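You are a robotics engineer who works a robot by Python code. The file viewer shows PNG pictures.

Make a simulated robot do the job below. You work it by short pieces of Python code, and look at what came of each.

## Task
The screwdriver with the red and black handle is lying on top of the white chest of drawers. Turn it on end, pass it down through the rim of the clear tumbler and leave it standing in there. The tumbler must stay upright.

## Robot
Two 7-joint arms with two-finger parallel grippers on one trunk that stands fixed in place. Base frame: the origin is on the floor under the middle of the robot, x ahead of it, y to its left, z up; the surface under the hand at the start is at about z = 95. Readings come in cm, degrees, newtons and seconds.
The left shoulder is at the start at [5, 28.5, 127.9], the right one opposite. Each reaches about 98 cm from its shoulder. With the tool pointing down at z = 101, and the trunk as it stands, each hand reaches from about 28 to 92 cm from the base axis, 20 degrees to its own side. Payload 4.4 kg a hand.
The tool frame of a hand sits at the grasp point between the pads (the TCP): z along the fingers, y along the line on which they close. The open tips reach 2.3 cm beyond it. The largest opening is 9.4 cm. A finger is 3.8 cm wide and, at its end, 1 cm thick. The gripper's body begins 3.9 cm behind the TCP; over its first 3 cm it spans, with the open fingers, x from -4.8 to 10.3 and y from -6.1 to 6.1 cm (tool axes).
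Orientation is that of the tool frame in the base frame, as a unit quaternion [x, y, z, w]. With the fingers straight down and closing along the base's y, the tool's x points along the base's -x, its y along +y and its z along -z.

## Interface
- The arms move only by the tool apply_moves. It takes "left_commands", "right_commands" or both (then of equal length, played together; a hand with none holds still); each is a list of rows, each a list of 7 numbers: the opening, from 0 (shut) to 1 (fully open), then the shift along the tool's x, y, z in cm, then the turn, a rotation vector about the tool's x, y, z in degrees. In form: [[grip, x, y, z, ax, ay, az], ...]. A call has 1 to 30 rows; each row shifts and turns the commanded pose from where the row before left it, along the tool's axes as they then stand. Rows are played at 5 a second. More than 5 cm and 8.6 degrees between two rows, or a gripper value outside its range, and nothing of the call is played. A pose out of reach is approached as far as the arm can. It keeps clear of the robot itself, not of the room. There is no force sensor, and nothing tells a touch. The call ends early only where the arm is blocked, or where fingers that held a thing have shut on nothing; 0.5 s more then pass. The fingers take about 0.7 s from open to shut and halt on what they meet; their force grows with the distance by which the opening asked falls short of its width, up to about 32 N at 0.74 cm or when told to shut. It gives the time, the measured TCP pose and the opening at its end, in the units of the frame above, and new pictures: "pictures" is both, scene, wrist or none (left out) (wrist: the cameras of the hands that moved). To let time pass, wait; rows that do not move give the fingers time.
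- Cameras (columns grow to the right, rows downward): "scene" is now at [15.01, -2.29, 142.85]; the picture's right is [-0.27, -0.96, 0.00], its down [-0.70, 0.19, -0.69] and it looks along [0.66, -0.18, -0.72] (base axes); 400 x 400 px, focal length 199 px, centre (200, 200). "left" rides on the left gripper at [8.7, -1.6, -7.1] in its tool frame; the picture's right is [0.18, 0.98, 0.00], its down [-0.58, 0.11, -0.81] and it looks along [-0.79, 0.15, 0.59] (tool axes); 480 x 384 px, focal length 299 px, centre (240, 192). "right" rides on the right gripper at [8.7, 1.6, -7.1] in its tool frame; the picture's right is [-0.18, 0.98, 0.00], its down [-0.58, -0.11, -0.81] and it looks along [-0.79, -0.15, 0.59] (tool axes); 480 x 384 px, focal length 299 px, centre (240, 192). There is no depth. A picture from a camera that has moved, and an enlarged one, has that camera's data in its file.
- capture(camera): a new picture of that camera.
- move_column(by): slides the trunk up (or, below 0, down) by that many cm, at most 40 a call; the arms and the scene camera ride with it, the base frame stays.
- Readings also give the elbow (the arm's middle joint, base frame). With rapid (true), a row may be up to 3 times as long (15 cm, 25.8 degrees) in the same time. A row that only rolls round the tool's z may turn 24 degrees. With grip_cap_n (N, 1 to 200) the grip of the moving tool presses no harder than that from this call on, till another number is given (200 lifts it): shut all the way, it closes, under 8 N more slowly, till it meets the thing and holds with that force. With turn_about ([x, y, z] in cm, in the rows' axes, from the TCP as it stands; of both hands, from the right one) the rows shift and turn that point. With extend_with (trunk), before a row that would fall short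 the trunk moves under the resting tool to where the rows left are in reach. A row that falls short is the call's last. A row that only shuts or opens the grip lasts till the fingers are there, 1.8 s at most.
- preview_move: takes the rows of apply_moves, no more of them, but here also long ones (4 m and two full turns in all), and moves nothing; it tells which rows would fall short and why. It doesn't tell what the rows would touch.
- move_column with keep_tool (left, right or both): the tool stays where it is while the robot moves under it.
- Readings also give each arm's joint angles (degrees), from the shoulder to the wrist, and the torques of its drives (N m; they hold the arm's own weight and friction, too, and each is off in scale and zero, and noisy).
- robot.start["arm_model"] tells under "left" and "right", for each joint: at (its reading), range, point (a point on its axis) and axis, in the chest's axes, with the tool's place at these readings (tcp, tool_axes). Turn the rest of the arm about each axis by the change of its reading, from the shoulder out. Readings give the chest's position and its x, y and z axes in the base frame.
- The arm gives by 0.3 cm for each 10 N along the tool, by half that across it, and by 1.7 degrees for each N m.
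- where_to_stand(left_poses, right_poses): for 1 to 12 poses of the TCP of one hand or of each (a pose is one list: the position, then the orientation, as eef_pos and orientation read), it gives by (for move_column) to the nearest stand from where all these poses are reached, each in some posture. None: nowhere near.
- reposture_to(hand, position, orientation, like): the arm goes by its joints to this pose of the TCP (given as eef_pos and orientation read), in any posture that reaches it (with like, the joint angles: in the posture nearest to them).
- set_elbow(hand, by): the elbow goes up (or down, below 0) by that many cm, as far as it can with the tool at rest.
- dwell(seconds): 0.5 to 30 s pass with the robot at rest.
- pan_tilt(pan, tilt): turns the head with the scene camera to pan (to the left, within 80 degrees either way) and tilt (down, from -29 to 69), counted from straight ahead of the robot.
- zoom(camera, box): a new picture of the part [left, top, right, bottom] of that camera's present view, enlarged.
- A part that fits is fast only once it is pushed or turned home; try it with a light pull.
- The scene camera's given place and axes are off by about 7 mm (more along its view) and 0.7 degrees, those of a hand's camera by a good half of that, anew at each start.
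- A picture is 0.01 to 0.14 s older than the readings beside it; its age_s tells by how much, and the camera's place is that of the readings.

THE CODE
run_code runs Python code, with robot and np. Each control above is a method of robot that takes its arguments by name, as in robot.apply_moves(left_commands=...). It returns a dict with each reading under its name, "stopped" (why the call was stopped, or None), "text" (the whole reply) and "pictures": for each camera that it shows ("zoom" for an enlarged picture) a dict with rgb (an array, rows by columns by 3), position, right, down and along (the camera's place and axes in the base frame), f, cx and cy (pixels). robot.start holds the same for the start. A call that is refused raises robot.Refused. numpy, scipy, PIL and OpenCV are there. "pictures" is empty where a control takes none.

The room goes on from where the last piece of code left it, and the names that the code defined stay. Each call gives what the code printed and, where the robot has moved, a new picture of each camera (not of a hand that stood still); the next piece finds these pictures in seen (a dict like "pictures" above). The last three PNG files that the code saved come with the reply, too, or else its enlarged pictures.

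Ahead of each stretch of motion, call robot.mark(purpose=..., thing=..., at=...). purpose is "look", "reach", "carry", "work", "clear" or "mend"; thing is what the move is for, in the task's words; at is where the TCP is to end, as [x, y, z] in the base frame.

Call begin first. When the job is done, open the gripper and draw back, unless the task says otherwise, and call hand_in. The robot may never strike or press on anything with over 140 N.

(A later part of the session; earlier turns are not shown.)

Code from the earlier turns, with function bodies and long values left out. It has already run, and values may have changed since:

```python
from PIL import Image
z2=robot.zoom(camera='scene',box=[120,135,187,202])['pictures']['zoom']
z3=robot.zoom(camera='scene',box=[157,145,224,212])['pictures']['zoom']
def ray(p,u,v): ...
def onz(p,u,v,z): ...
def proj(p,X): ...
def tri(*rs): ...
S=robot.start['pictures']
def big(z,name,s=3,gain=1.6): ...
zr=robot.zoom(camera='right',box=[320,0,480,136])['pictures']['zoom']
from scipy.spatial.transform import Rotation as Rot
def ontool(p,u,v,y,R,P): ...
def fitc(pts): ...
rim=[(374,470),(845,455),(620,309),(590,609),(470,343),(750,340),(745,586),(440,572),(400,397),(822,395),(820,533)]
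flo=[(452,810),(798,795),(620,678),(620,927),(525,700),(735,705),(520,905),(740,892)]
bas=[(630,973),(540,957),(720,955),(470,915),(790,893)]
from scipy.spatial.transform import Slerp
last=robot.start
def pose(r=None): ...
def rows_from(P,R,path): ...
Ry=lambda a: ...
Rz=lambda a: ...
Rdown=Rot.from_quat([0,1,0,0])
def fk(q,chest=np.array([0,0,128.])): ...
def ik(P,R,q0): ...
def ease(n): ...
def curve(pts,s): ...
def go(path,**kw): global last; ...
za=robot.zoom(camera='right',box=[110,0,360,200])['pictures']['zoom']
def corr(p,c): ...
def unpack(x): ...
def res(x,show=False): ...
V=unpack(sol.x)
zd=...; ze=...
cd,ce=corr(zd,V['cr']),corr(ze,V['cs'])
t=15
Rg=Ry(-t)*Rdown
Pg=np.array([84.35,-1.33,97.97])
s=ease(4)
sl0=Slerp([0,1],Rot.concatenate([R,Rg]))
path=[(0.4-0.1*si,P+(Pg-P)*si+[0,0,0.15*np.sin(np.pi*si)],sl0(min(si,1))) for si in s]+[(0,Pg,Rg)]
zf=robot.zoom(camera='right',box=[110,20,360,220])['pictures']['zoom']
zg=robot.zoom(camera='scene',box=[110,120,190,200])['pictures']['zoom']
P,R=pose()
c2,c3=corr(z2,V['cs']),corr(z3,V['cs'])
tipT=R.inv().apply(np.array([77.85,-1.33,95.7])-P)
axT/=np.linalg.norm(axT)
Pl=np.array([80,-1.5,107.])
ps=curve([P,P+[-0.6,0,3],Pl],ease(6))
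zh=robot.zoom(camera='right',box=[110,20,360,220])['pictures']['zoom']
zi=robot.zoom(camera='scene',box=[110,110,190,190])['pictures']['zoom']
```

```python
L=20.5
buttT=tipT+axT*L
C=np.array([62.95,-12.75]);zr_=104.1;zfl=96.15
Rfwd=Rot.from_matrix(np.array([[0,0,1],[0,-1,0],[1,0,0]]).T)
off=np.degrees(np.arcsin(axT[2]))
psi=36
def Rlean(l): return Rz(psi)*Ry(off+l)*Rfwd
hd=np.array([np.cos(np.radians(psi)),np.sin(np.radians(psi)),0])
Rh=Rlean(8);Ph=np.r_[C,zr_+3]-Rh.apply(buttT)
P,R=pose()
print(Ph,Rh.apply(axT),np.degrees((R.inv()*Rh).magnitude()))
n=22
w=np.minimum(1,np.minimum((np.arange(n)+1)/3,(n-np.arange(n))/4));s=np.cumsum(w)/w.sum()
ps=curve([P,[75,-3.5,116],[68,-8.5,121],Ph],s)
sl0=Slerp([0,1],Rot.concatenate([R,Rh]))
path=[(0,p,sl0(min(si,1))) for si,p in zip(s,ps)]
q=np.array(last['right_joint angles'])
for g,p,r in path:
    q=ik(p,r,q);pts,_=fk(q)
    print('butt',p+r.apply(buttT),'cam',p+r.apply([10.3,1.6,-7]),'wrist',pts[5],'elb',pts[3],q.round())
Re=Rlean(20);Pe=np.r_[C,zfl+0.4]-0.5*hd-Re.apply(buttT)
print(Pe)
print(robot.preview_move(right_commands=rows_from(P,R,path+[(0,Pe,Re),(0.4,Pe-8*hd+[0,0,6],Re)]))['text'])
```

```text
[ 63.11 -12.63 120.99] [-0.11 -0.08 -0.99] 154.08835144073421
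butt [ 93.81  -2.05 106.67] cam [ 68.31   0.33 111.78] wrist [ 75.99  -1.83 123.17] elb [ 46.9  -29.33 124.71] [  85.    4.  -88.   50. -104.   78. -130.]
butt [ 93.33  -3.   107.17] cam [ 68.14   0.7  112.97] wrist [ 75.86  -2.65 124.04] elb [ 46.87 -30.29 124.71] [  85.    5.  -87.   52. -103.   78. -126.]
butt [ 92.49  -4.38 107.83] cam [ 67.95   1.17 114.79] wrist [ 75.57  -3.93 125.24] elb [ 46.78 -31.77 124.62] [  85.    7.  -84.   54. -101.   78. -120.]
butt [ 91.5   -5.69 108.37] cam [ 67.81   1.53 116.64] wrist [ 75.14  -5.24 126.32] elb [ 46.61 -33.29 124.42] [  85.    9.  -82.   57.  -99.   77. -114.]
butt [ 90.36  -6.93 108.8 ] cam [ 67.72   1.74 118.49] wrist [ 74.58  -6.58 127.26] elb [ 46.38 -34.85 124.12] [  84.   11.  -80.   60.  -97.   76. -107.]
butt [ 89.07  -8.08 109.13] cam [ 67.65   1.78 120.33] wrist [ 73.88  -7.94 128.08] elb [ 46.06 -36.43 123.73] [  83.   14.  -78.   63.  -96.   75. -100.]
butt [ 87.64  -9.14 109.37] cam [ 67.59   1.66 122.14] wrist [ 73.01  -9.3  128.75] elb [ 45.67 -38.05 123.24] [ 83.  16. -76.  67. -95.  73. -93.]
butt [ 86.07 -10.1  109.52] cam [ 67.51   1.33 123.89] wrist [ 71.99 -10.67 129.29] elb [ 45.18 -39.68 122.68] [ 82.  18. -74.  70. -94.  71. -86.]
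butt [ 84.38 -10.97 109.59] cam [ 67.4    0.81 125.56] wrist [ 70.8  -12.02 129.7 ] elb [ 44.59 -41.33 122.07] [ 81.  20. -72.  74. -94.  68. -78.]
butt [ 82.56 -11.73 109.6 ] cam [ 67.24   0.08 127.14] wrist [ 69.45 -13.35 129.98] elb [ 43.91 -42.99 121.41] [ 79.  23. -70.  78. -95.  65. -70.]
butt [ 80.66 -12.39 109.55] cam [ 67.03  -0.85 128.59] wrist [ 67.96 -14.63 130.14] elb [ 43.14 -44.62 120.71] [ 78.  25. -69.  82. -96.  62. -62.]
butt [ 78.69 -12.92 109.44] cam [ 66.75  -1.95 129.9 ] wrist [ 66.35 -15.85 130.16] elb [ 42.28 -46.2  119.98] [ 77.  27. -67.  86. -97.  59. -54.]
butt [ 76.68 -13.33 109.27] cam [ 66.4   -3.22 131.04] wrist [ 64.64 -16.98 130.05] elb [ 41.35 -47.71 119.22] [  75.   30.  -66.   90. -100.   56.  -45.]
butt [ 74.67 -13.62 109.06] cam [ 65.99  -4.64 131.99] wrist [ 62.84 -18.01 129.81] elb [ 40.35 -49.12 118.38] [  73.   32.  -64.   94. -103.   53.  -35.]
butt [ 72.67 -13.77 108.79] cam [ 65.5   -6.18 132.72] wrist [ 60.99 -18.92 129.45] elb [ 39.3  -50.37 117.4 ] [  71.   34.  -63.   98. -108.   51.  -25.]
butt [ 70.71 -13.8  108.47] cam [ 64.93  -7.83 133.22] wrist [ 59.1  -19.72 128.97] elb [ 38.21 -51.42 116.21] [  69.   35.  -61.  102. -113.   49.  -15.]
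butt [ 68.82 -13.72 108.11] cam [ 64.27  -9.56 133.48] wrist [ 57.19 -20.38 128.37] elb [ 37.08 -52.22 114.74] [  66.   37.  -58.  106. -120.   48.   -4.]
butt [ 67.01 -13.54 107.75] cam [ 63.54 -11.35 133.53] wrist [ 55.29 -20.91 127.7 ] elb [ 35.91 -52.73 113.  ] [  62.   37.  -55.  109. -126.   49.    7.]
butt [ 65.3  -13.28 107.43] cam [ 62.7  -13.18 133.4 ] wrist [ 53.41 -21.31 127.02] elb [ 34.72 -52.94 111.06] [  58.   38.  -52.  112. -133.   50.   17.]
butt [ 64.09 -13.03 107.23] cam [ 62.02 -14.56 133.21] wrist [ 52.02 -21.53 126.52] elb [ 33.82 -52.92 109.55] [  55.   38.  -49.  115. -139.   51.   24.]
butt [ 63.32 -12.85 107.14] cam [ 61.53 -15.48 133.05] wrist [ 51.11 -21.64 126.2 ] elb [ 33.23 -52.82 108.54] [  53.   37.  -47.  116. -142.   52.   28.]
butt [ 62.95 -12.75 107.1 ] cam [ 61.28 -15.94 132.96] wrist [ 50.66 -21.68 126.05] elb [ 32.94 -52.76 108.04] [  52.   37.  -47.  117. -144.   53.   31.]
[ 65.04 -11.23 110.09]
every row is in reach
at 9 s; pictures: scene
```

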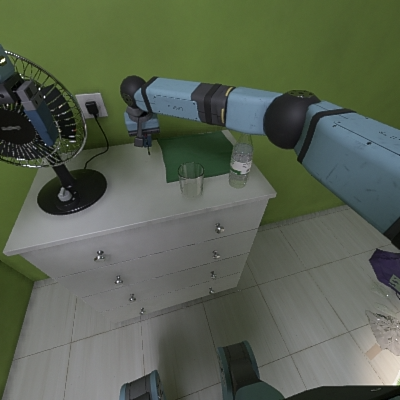

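```python
ps=curve([P,[74,-3,116.5],[67,-7.7,121.3],Ph],s)
path=[(0,p,sl0(min(si,1))) for si,p in zip(s,ps)]
pv=robot.preview_move(right_commands=rows_from(P,R,path));print(pv['text'])
if 'every row is in reach' in pv['text']:
    robot.mark(purpose='carry',thing='screwdriver with the red and black handle',at=Pe.tolist())
    go(path)
    zj=robot.zoom(camera='scene',box=[135,85,255,205])['pictures']['zoom']
    big(zj,'a.png',3,1.6)
    P,R=pose();cj=corr(zj,V['cs'])
    for d in [0,9.9,L]: print(d,proj(cj,P+R.apply(tipT+axT*d))*3)
```

```text
every row is in reach
max step 1.4624821588873087 7.901966740550506
stopped None
clock 13.6
right_eef_pos [62.82, -12.73, 120.93]
right_orientation [0.768, 0.249, 0.561, -0.181]
right_gripper_width 0.48
right_joint angles [52.6, 37.8, -47.4, 117.6, -144.5, 52.6, 31.9]
right_joint torques [23.61, 3.08, 10.26, 6.45, -0.65, -0.94, -0.15]
right_elbow [32.97, -52.95, 108.14]
chest position [0.02, -0.03, 128.01]
0 [436.23 -14.29]
9.9 [504.12 421.25]
20.5 [559.72 777.98]
at 14 s; pictures: scene, right, a.png
```

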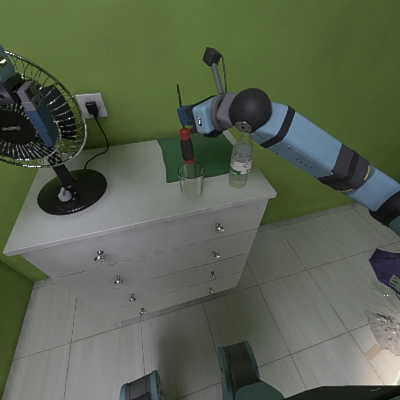

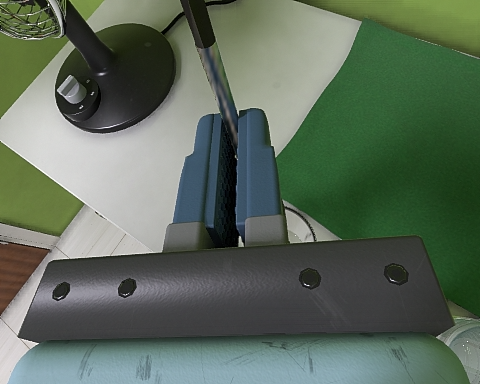

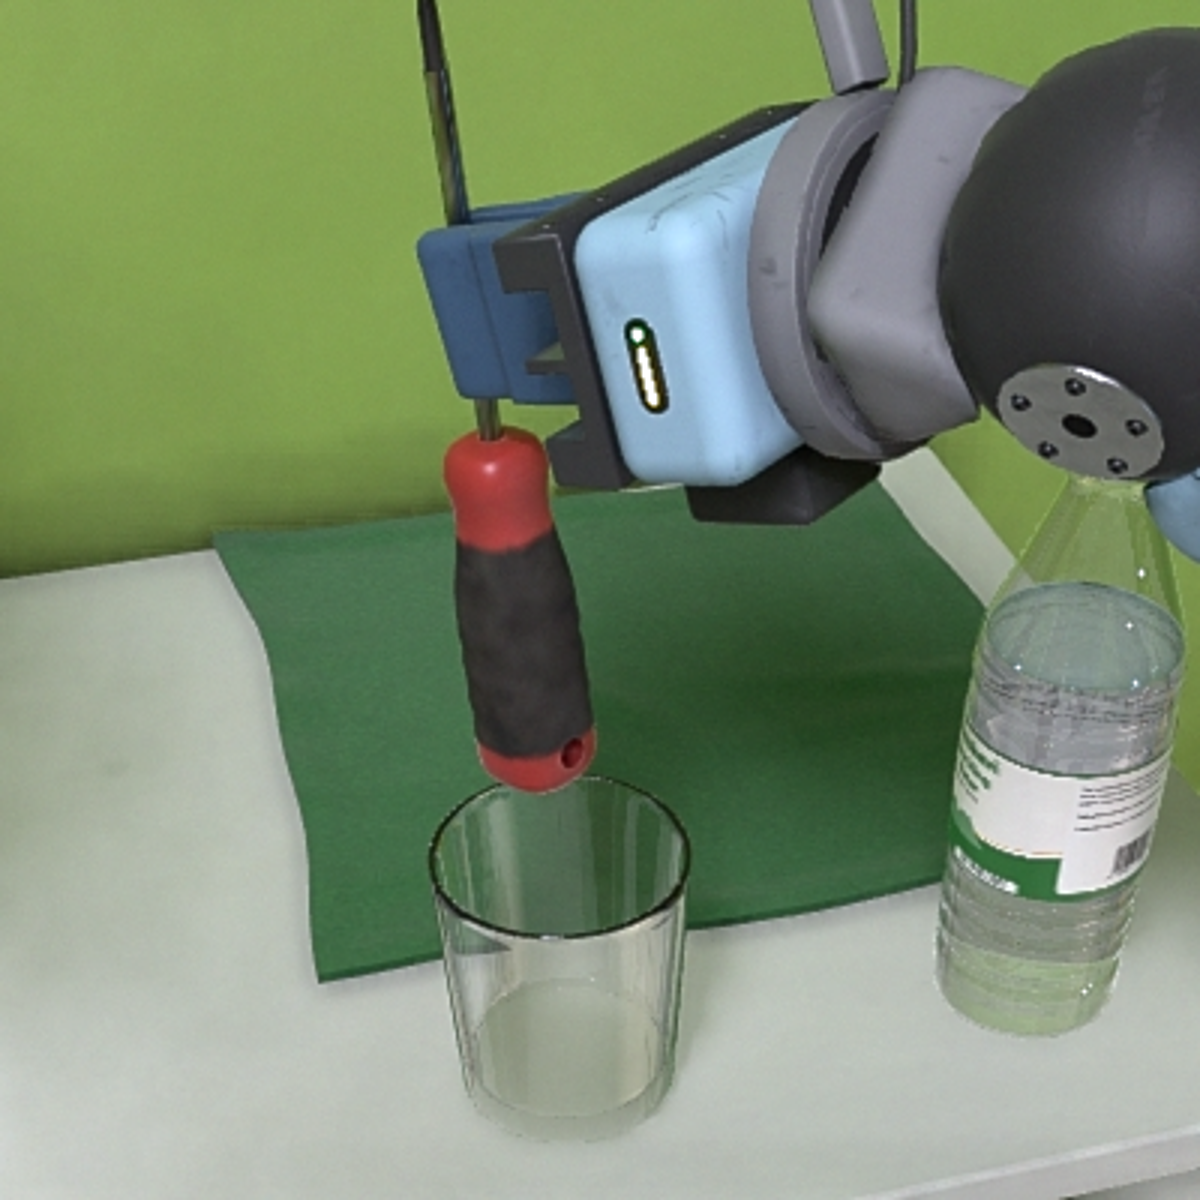

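```python
import cv2
H2=seen['right'];P2,R2=pose()
zk=robot.zoom(camera='right',box=[220,170,340,266])['pictures']['zoom']
def overlay(z,c,name,s=3,gain=1.4,extra=[]):
    a=np.clip(z['rgb'].astype(float)*gain,0,255).astype(np.uint8)
    a=cv2.resize(a,None,fx=s,fy=s,interpolation=cv2.INTER_CUBIC);cz=corr(z,c)
    for r_,z_ in [(4.03,zr_),(3.3,zfl)]:
        for th in np.linspace(0,2*np.pi,40):
            cv2.circle(a,tuple((proj(cz,[C[0]+r_*np.cos(th),C[1]+r_*np.sin(th),z_])*s).astype(int).tolist()),2,(255,0,255),-1)
    for X in extra: cv2.circle(a,tuple((proj(cz,X)*s).astype(int).tolist()),3,(255,255,0),-1)
    Image.fromarray(a).save(name)
ex=[P2+R2.apply(tipT+axT*d) for d in [0,1.7,9.9,L]]+[P2+R2.apply([x,y,2.24]) for x in (-1.85,1.85) for y in (-.36,-1.3)]
overlay(zk,V['cr'],'a.png',2,1.1,ex);overlay(zj,V['cs'],'b.png',3,1.6,ex)
overlay(H2,V['cr'],'c.png',3,1.1,[V['cBL'],np.r_[V['tFL'],95.03]])
```

```text
at 14 s; pictures: a.png, b.png, c.png
```

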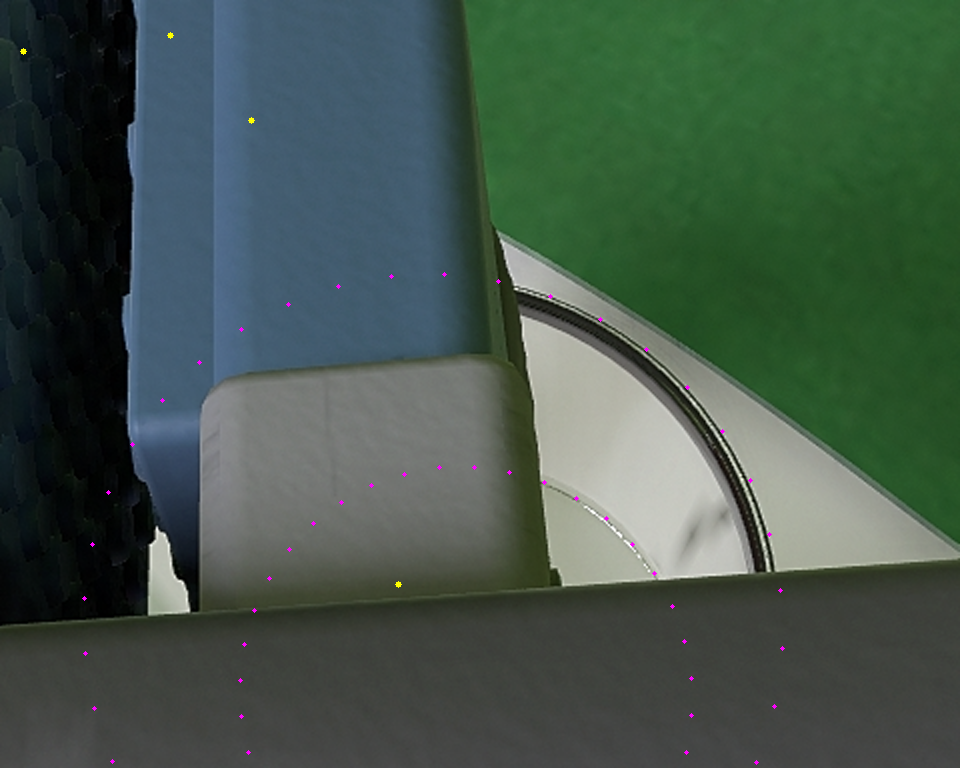

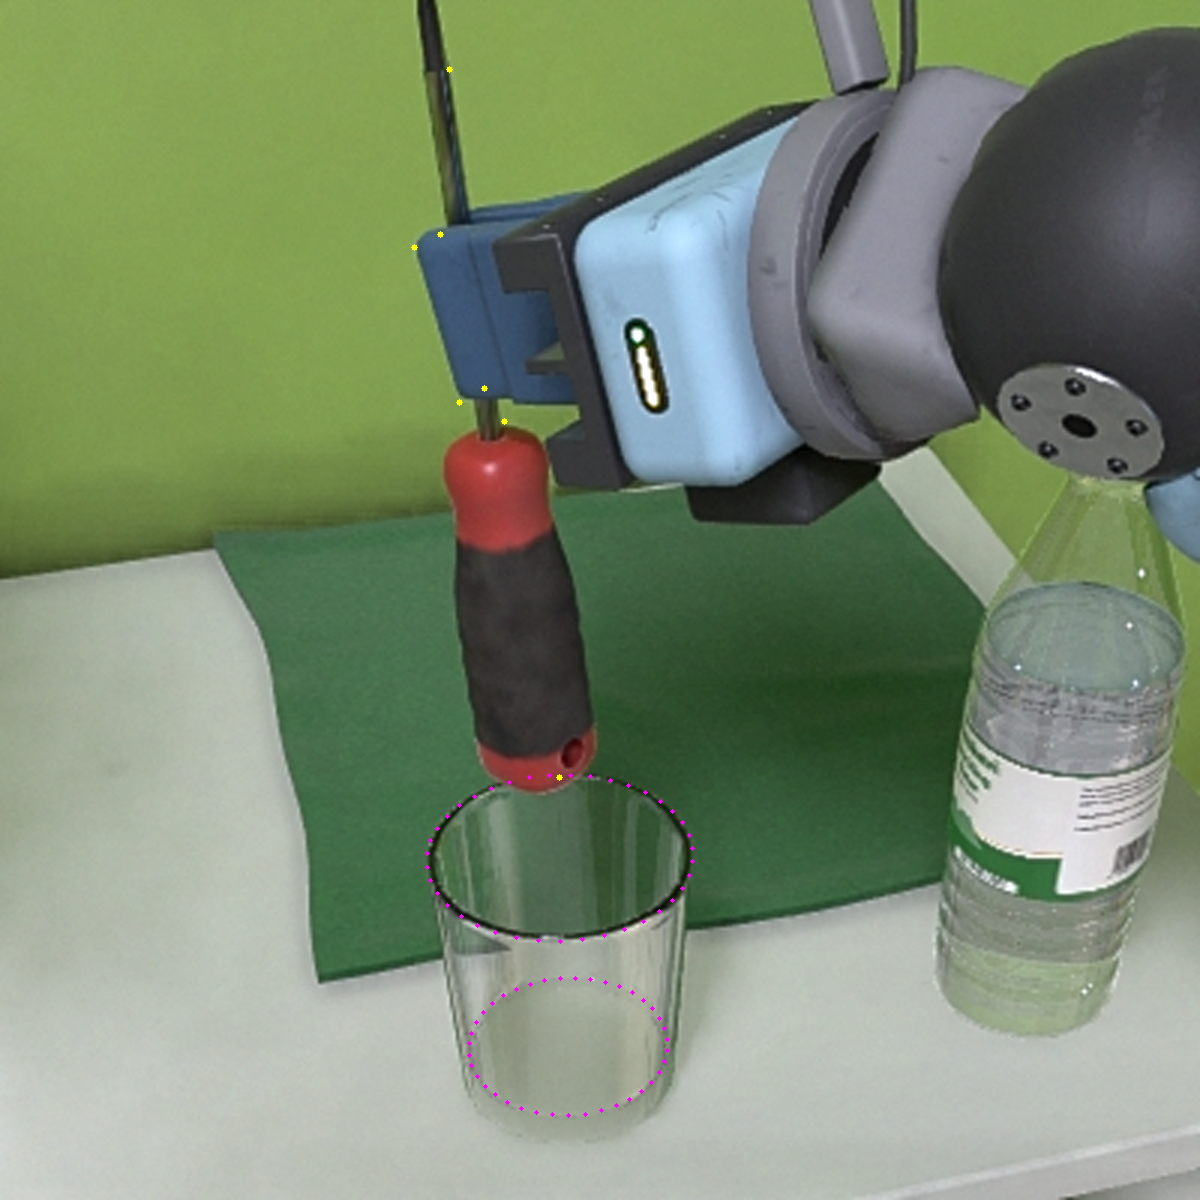

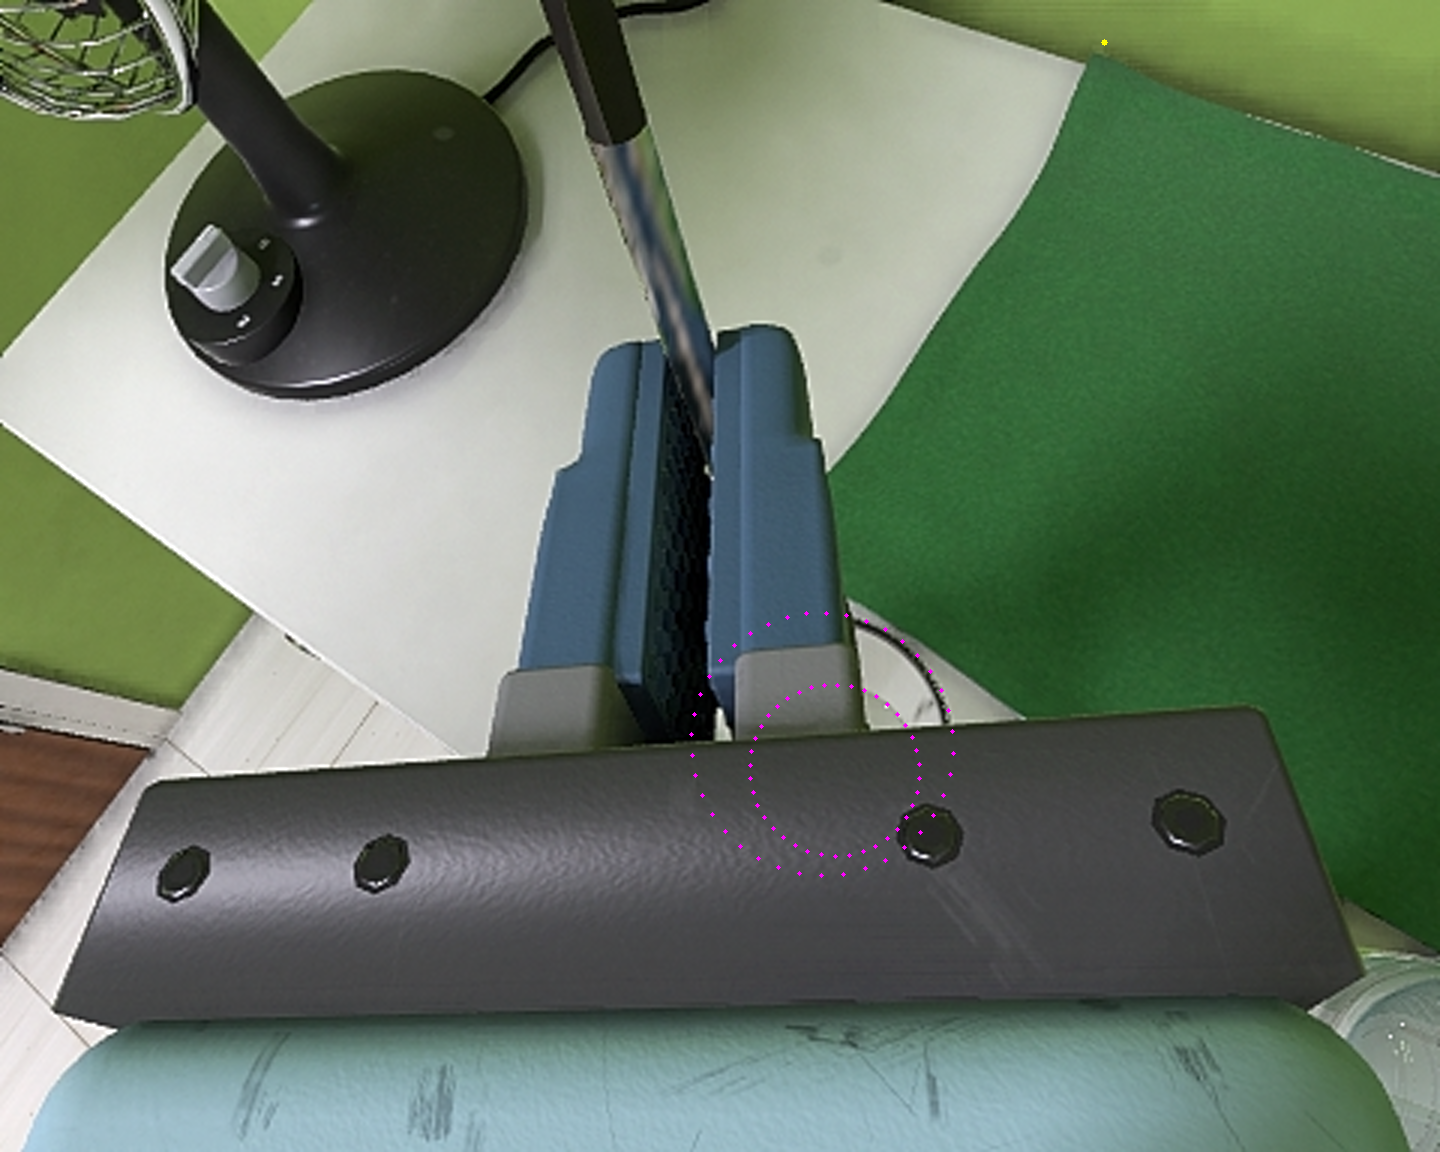

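```python
cj=corr(zj,V['cs'])
zl=robot.zoom(camera='scene',box=[155,110,222,177])['pictures']['zoom']
for uv in [(434,70),(457,215),(489,437),(503,525),(521,640),(537,737)]:
    print(uv,ontool(cj,uv[0]/3,uv[1]/3,0,R2,P2))
X,e=tri(ray(cj,434/3,68/3),ray(corr(H2,V['cr']),615/3,126/3));print('blk',R2.inv().apply(X-P2),e)
colT=ontool(cj,489/3,437/3,0,R2,P2);bT=ontool(cj,537/3,737/3,0,R2,P2)
ax2=(bT-colT)/np.linalg.norm(bT-colT);print(ax2,np.linalg.norm(bT-colT))
prof=[(0,.9),(.6,1.27),(1.8,1.12),(2.8,1.25),(5,1.62),(8.6,1.58),(9.5,1.3),(10.1,.7)]
a=np.clip(zl['rgb'].astype(float)*1.6,0,255).astype(np.uint8);a=cv2.resize(a,None,fx=3,fy=3,interpolation=cv2.INTER_CUBIC);cl_=corr(zl,V['cs'])
e1=np.array([0,1,0]);e2=np.cross(ax2,e1)
for d,r_ in prof:
    for th in np.linspace(0,2*np.pi,30):
        X=P2+R2.apply(colT+ax2*d+r_*(e1*np.cos(th)+e2*np.sin(th)))
        cv2.circle(a,tuple((proj(cl_,X)*3).astype(int).tolist()),1,(255,255,0),-1)
Image.fromarray(a).save('a.png')
```

```text
(434, 70) [5.29 0.   1.32]
(457, 215) [2.17 0.   1.89]
(489, 437) [-3.22  0.    3.  ]
(503, 525) [-5.6   0.    3.44]
(521, 640) [-8.93  0.    4.06]
(537, 737) [-11.98   0.     4.6 ]
blk [ 5.35 -0.11  1.18] [np.float64(0.0029475202567886376), np.float64(0.0029475202567836463)]
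[-0.98  0.    0.18] 8.899003605270423
at 14 s; pictures: a.png
```

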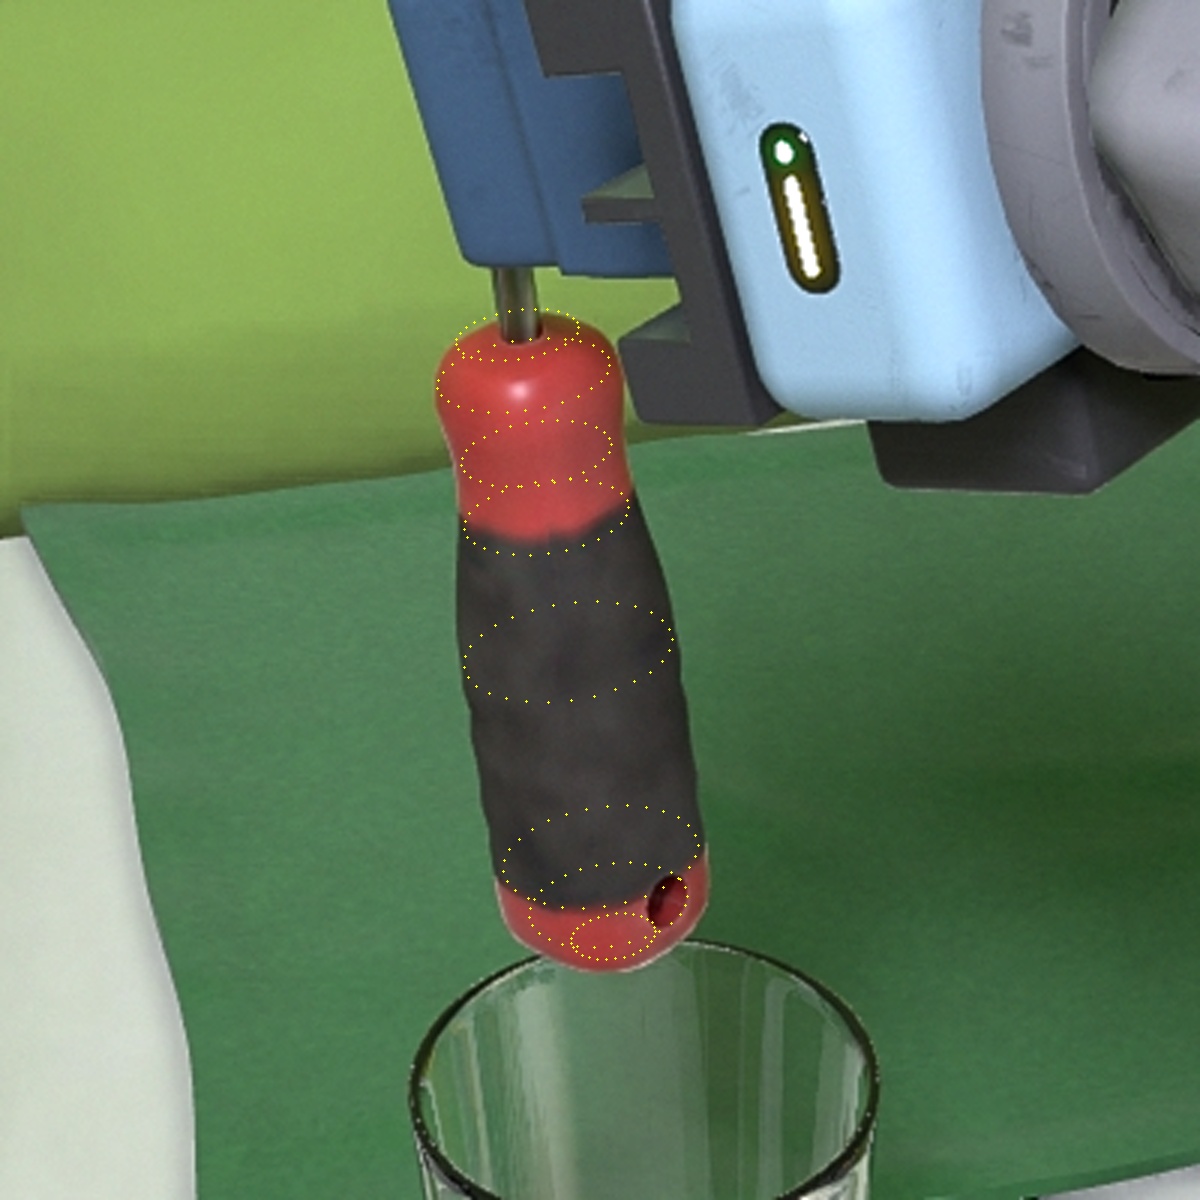

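```python
colT=np.array([-3.2,0,2.92]);buttT=colT+ax2*10.3
prof=[(0,.9),(.6,1.35),(1.8,1.25),(2.8,1.32),(4,1.6),(5,1.7),(8.6,1.66),(9.5,1.5),(10.1,.9)]
P,R=pose()
B0=P+R.apply(buttT);B1=np.r_[C,zfl+0.27]-0.55*hd
Re=Rlean(20);Pe=B1-Re.apply(buttT)
sl0=Slerp([0,1],Rot.concatenate([R,Re]))
u=np.arange(1,13)/12;s=0.1*u+0.9*(3*u**2-2*u**3)
path=[]
ring=np.array([[C[0]+3.8*np.cos(a),C[1]+3.8*np.sin(a),104.0] for a in np.linspace(0,6.283,90)])
for si in s:
    r=sl0(min(1,si));p=B0+(B1-B0)*si-r.apply(buttT);path.append((0,p,r))
    Q=r.inv().apply(ring-p)-colT;d=Q@ax2;rad=np.linalg.norm(Q-np.outer(d,ax2),axis=1)
    print(p,(rad-np.interp(d,*np.array(prof).T)).min().round(2))
pv=robot.preview_move(right_commands=rows_from(P,R,path));print(pv['text'])
if 'every row is in reach' in pv['text']:
    robot.mark(purpose='carry',thing='screwdriver with the red and black handle',at=Pe.tolist())
    go(path)
    zm=robot.zoom(camera='scene',box=[145,115,235,205])['pictures']['zoom']
    P,R=pose();print('butt',P+R.apply(buttT))
    overlay(zm,V['cs'],'a.png',3,1.6,[P+R.apply(buttT),P+R.apply(colT)])
    overlay(robot.capture(camera='right')['pictures']['right'],V['cr'],'b.png',2,1.1)
```

```text
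[ 62.87 -12.7  120.66] 2.81
[ 62.97 -12.63 120.07] 2.81
[ 63.12 -12.53 119.22] 2.78
[ 63.3  -12.41 118.17] 2.23
[ 63.5  -12.28 116.98] 1.77
[ 63.71 -12.14 115.72] 1.53
[ 63.93 -12.   114.45] 1.21
[ 64.13 -11.86 113.23] 0.91
[ 64.31 -11.75 112.14] 0.73
[ 64.45 -11.65 111.25] 0.57
[ 64.55 -11.58 110.63] 0.37
[ 64.6  -11.55 110.34] 0.26
every row is in reach
max step 1.2984514041781747 1.495853876715162
stopped None
clock 16.3
right_eef_pos [64.69, -11.43, 110.46]
right_orientation [0.826, 0.266, 0.474, -0.153]
right_gripper_width 0.48
right_joint angles [50.2, 35.7, -53.7, 110.4, -142.8, 54.3, 28.2]
right_joint torques [20.36, 4.53, 8.44, 6.59, -0.35, -0.7, -0.06]
right_elbow [32.37, -51.86, 106.57]
chest position [-0.02, -0.01, 127.97]
butt [ 62.57 -12.94  96.54]
at 16 s; pictures: scene, right, a.png, b.png
```

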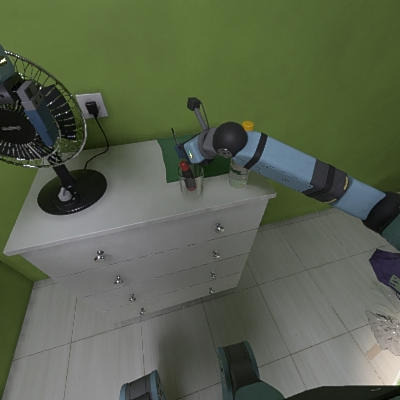

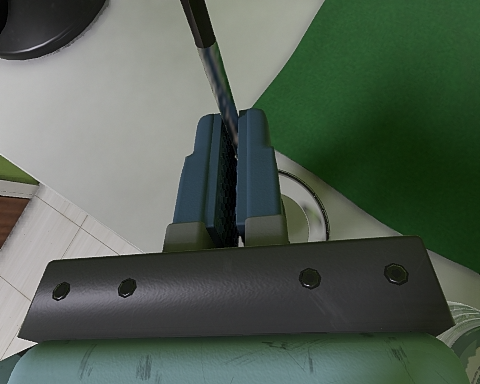

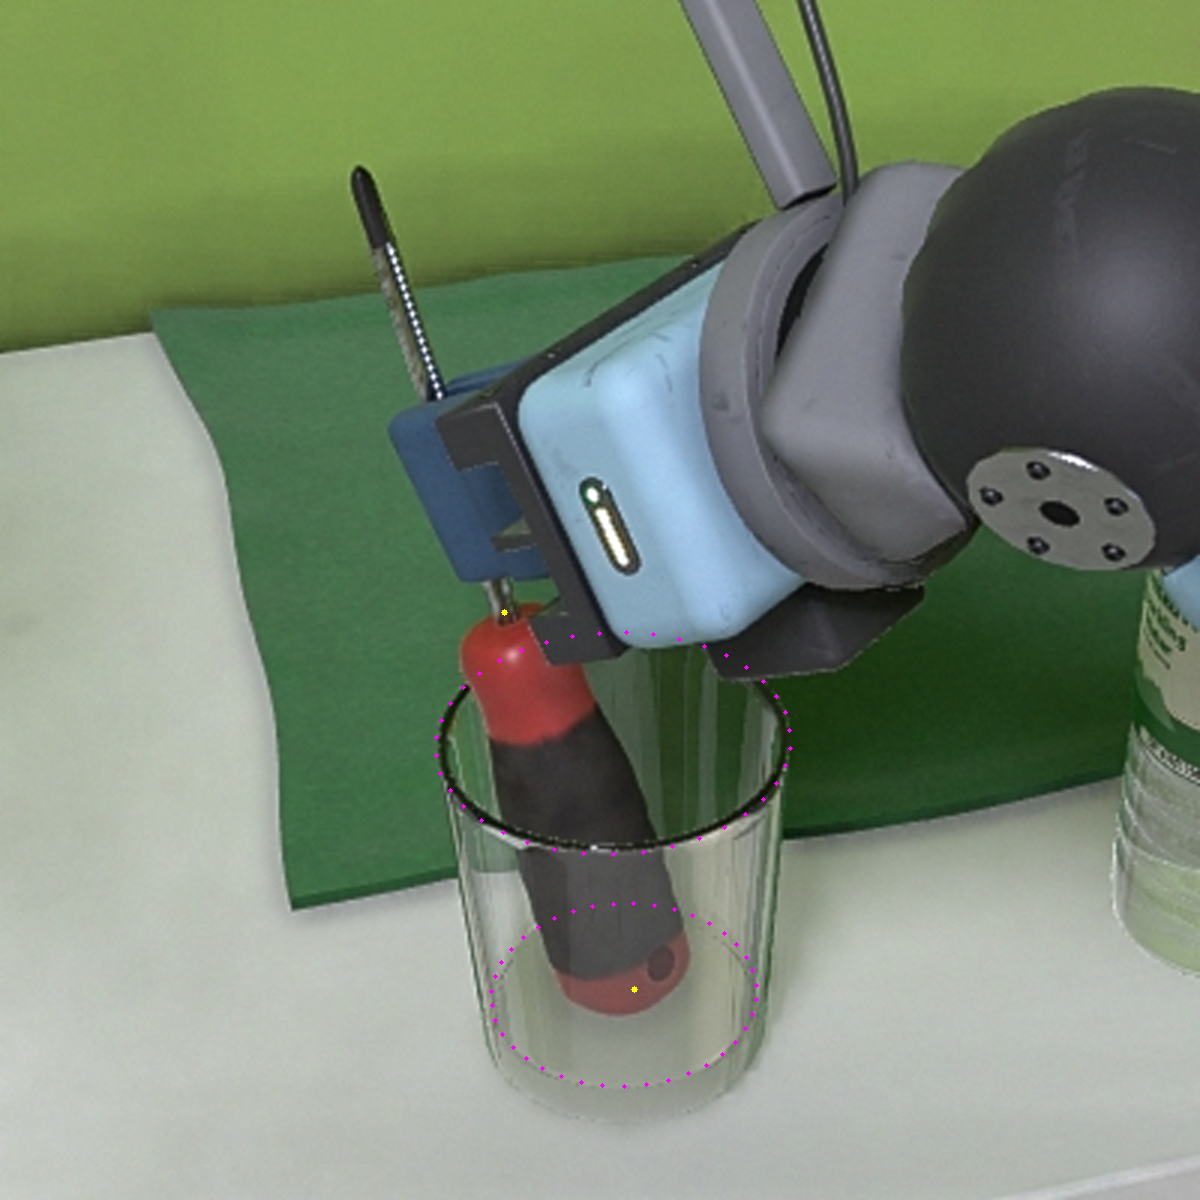

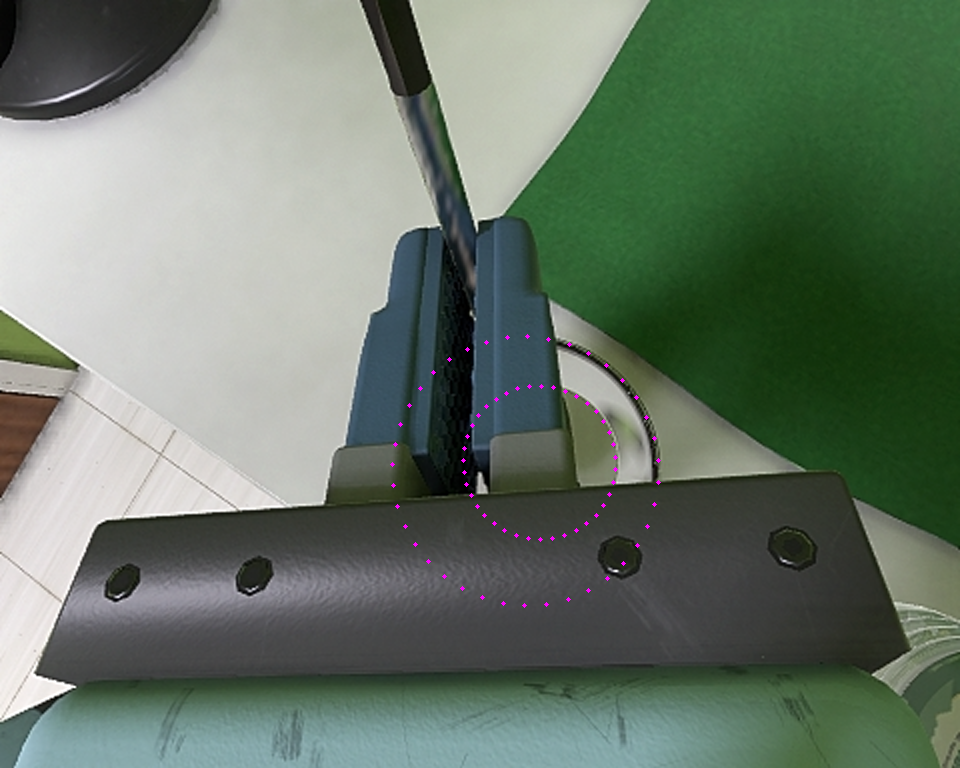

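```python
P,R=pose()
Pb=P-11*R.apply([0,0,1])
path=[(0.35,P,R)]+[(0.35+0.35*si,P+(Pb-P)*si,R) for si in ease(6)]
pv=robot.preview_move(right_commands=rows_from(P,R,path));print(pv['text'])
robot.mark(purpose='clear',thing='screwdriver with the red and black handle',at=Pb.tolist())
go(path)
zn=robot.zoom(camera='scene',box=[145,115,235,205])['pictures']['zoom']
overlay(zn,V['cs'],'a.png',3,1.6)
```

```text
every row is in reach
max step 2.444444444444446 0.0
stopped None
clock 18.3
right_eef_pos [57.02, -16.98, 115.82]
right_orientation [0.824, 0.271, 0.474, -0.154]
right_gripper_width 6.58
right_joint angles [49.3, 47.3, -48.7, 125.8, -136.7, 59.2, 31.5]
right_joint torques [19.48, 5.32, 9.47, 5.32, -0.32, -0.68, -0.12]
right_elbow [28.46, -58.17, 109.86]
chest position [0.07, -0.02, 128.05]
at 18 s; pictures: scene, right, a.png
```

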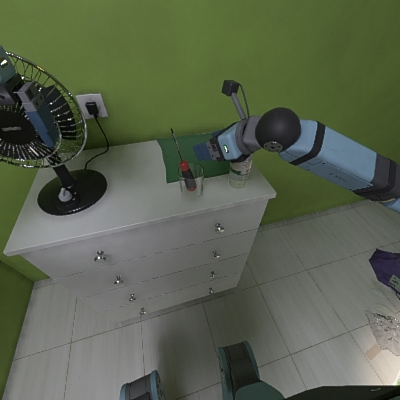

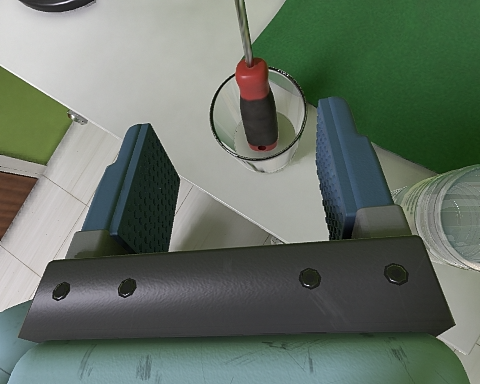

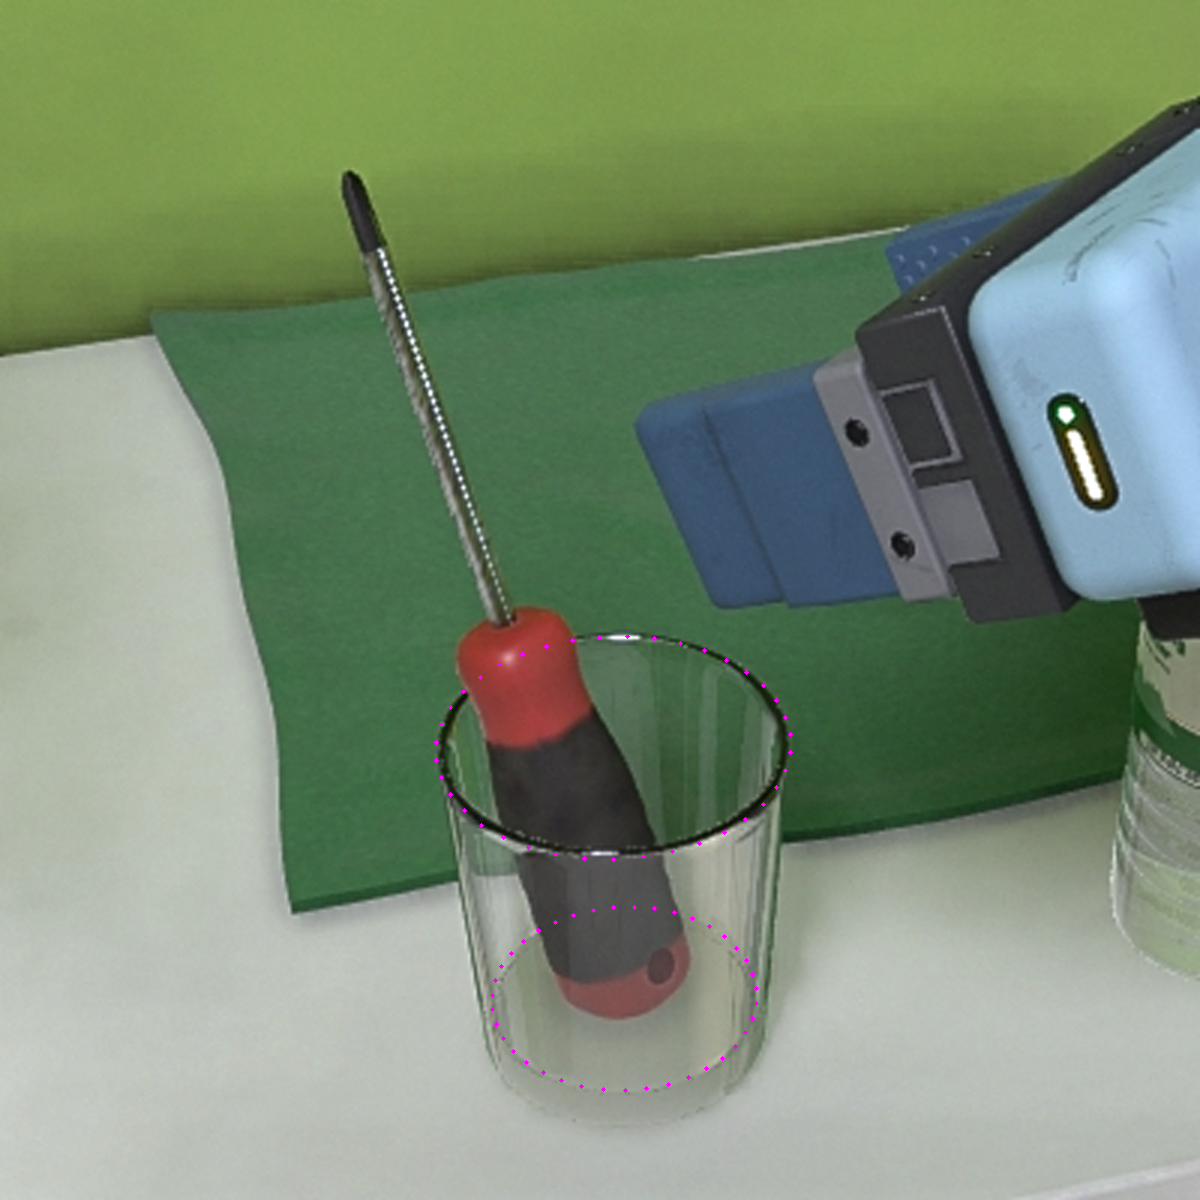

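```python
robot.dwell(seconds=1.5)
zo=robot.zoom(camera='scene',box=[145,115,235,205])['pictures']['zoom']
Image.fromarray(np.hstack([zn['rgb'],zo['rgb']])).resize((1600,800),Image.BICUBIC).save('a.png')
sc=robot.capture(camera='scene')['pictures']['scene']
Image.fromarray(np.hstack([S['scene']['rgb'],sc['rgb']])).resize((1600,800),Image.BICUBIC).save('b.png')
```

```text
at 20 s; pictures: scene, a.png, b.png
```

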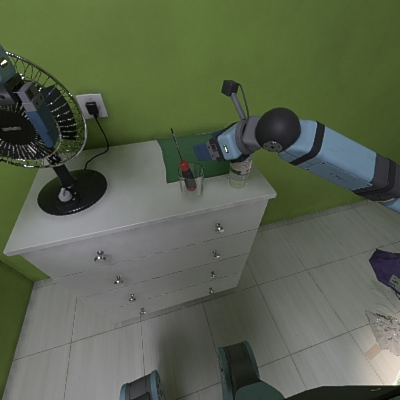

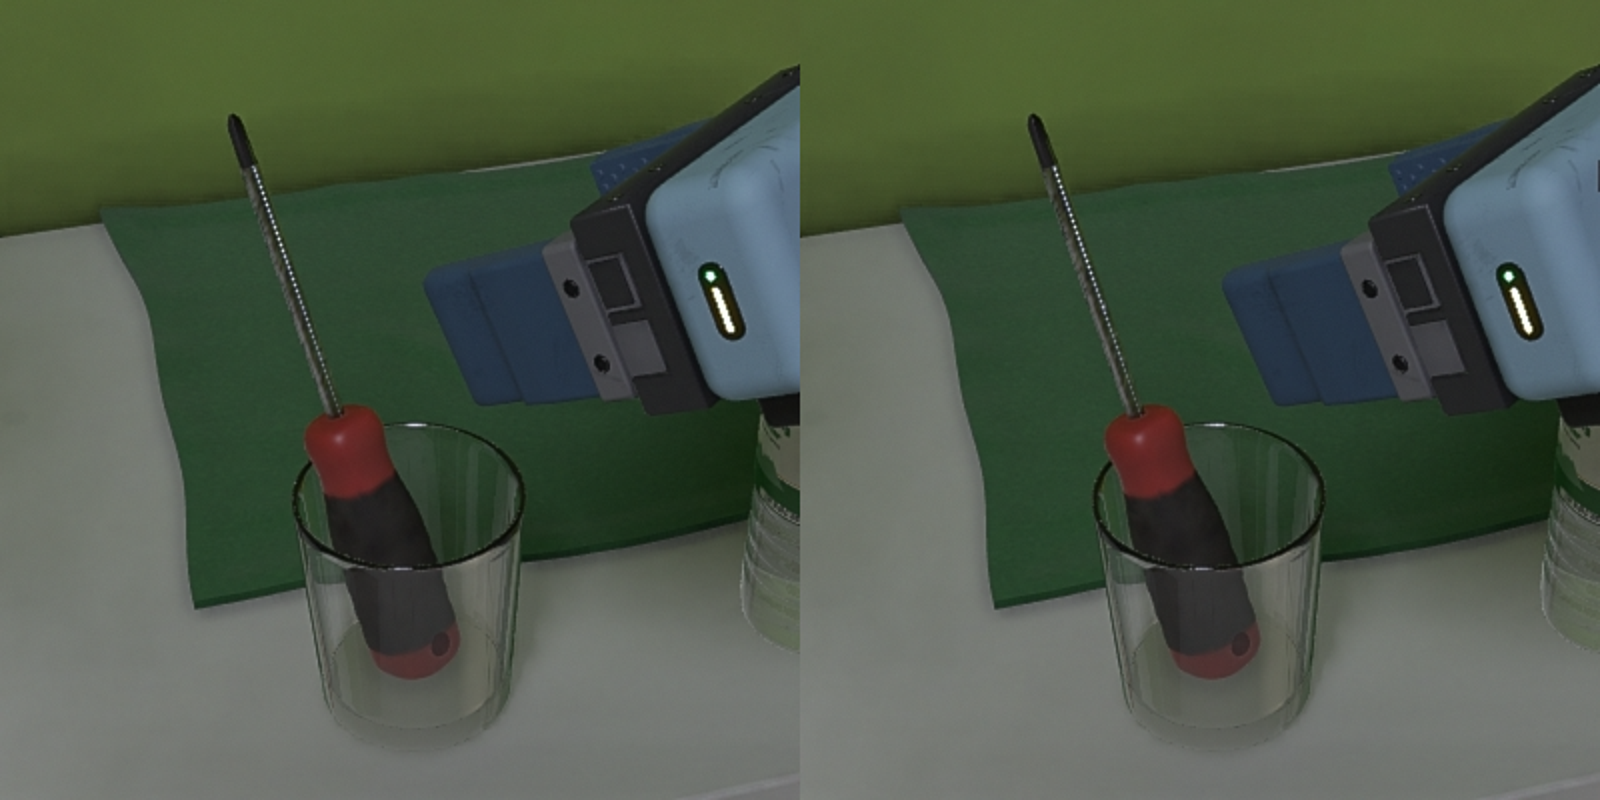

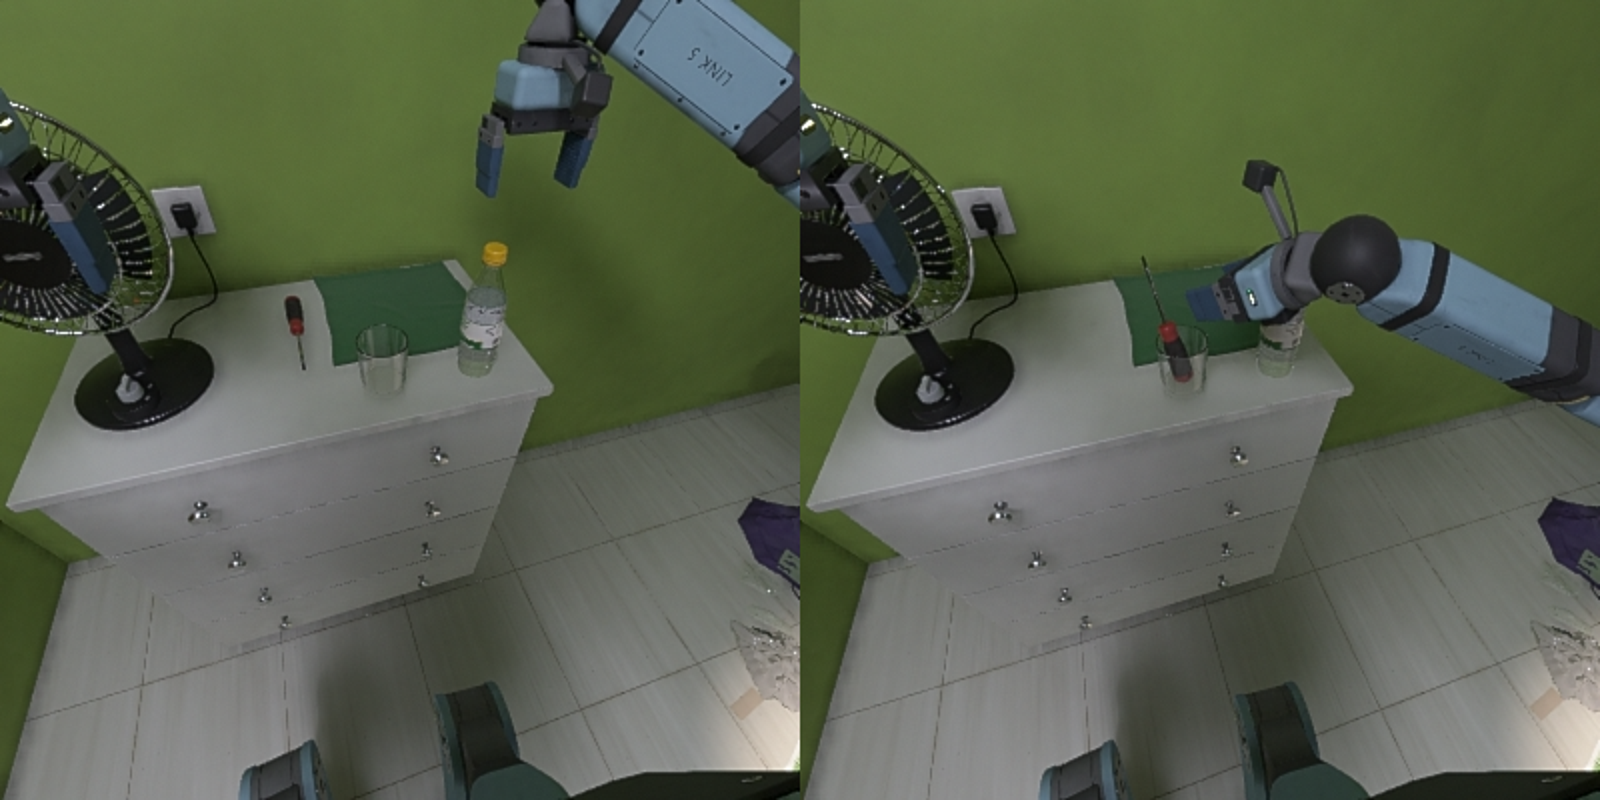

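Request:
hand_in()

```text
Handed in.
```

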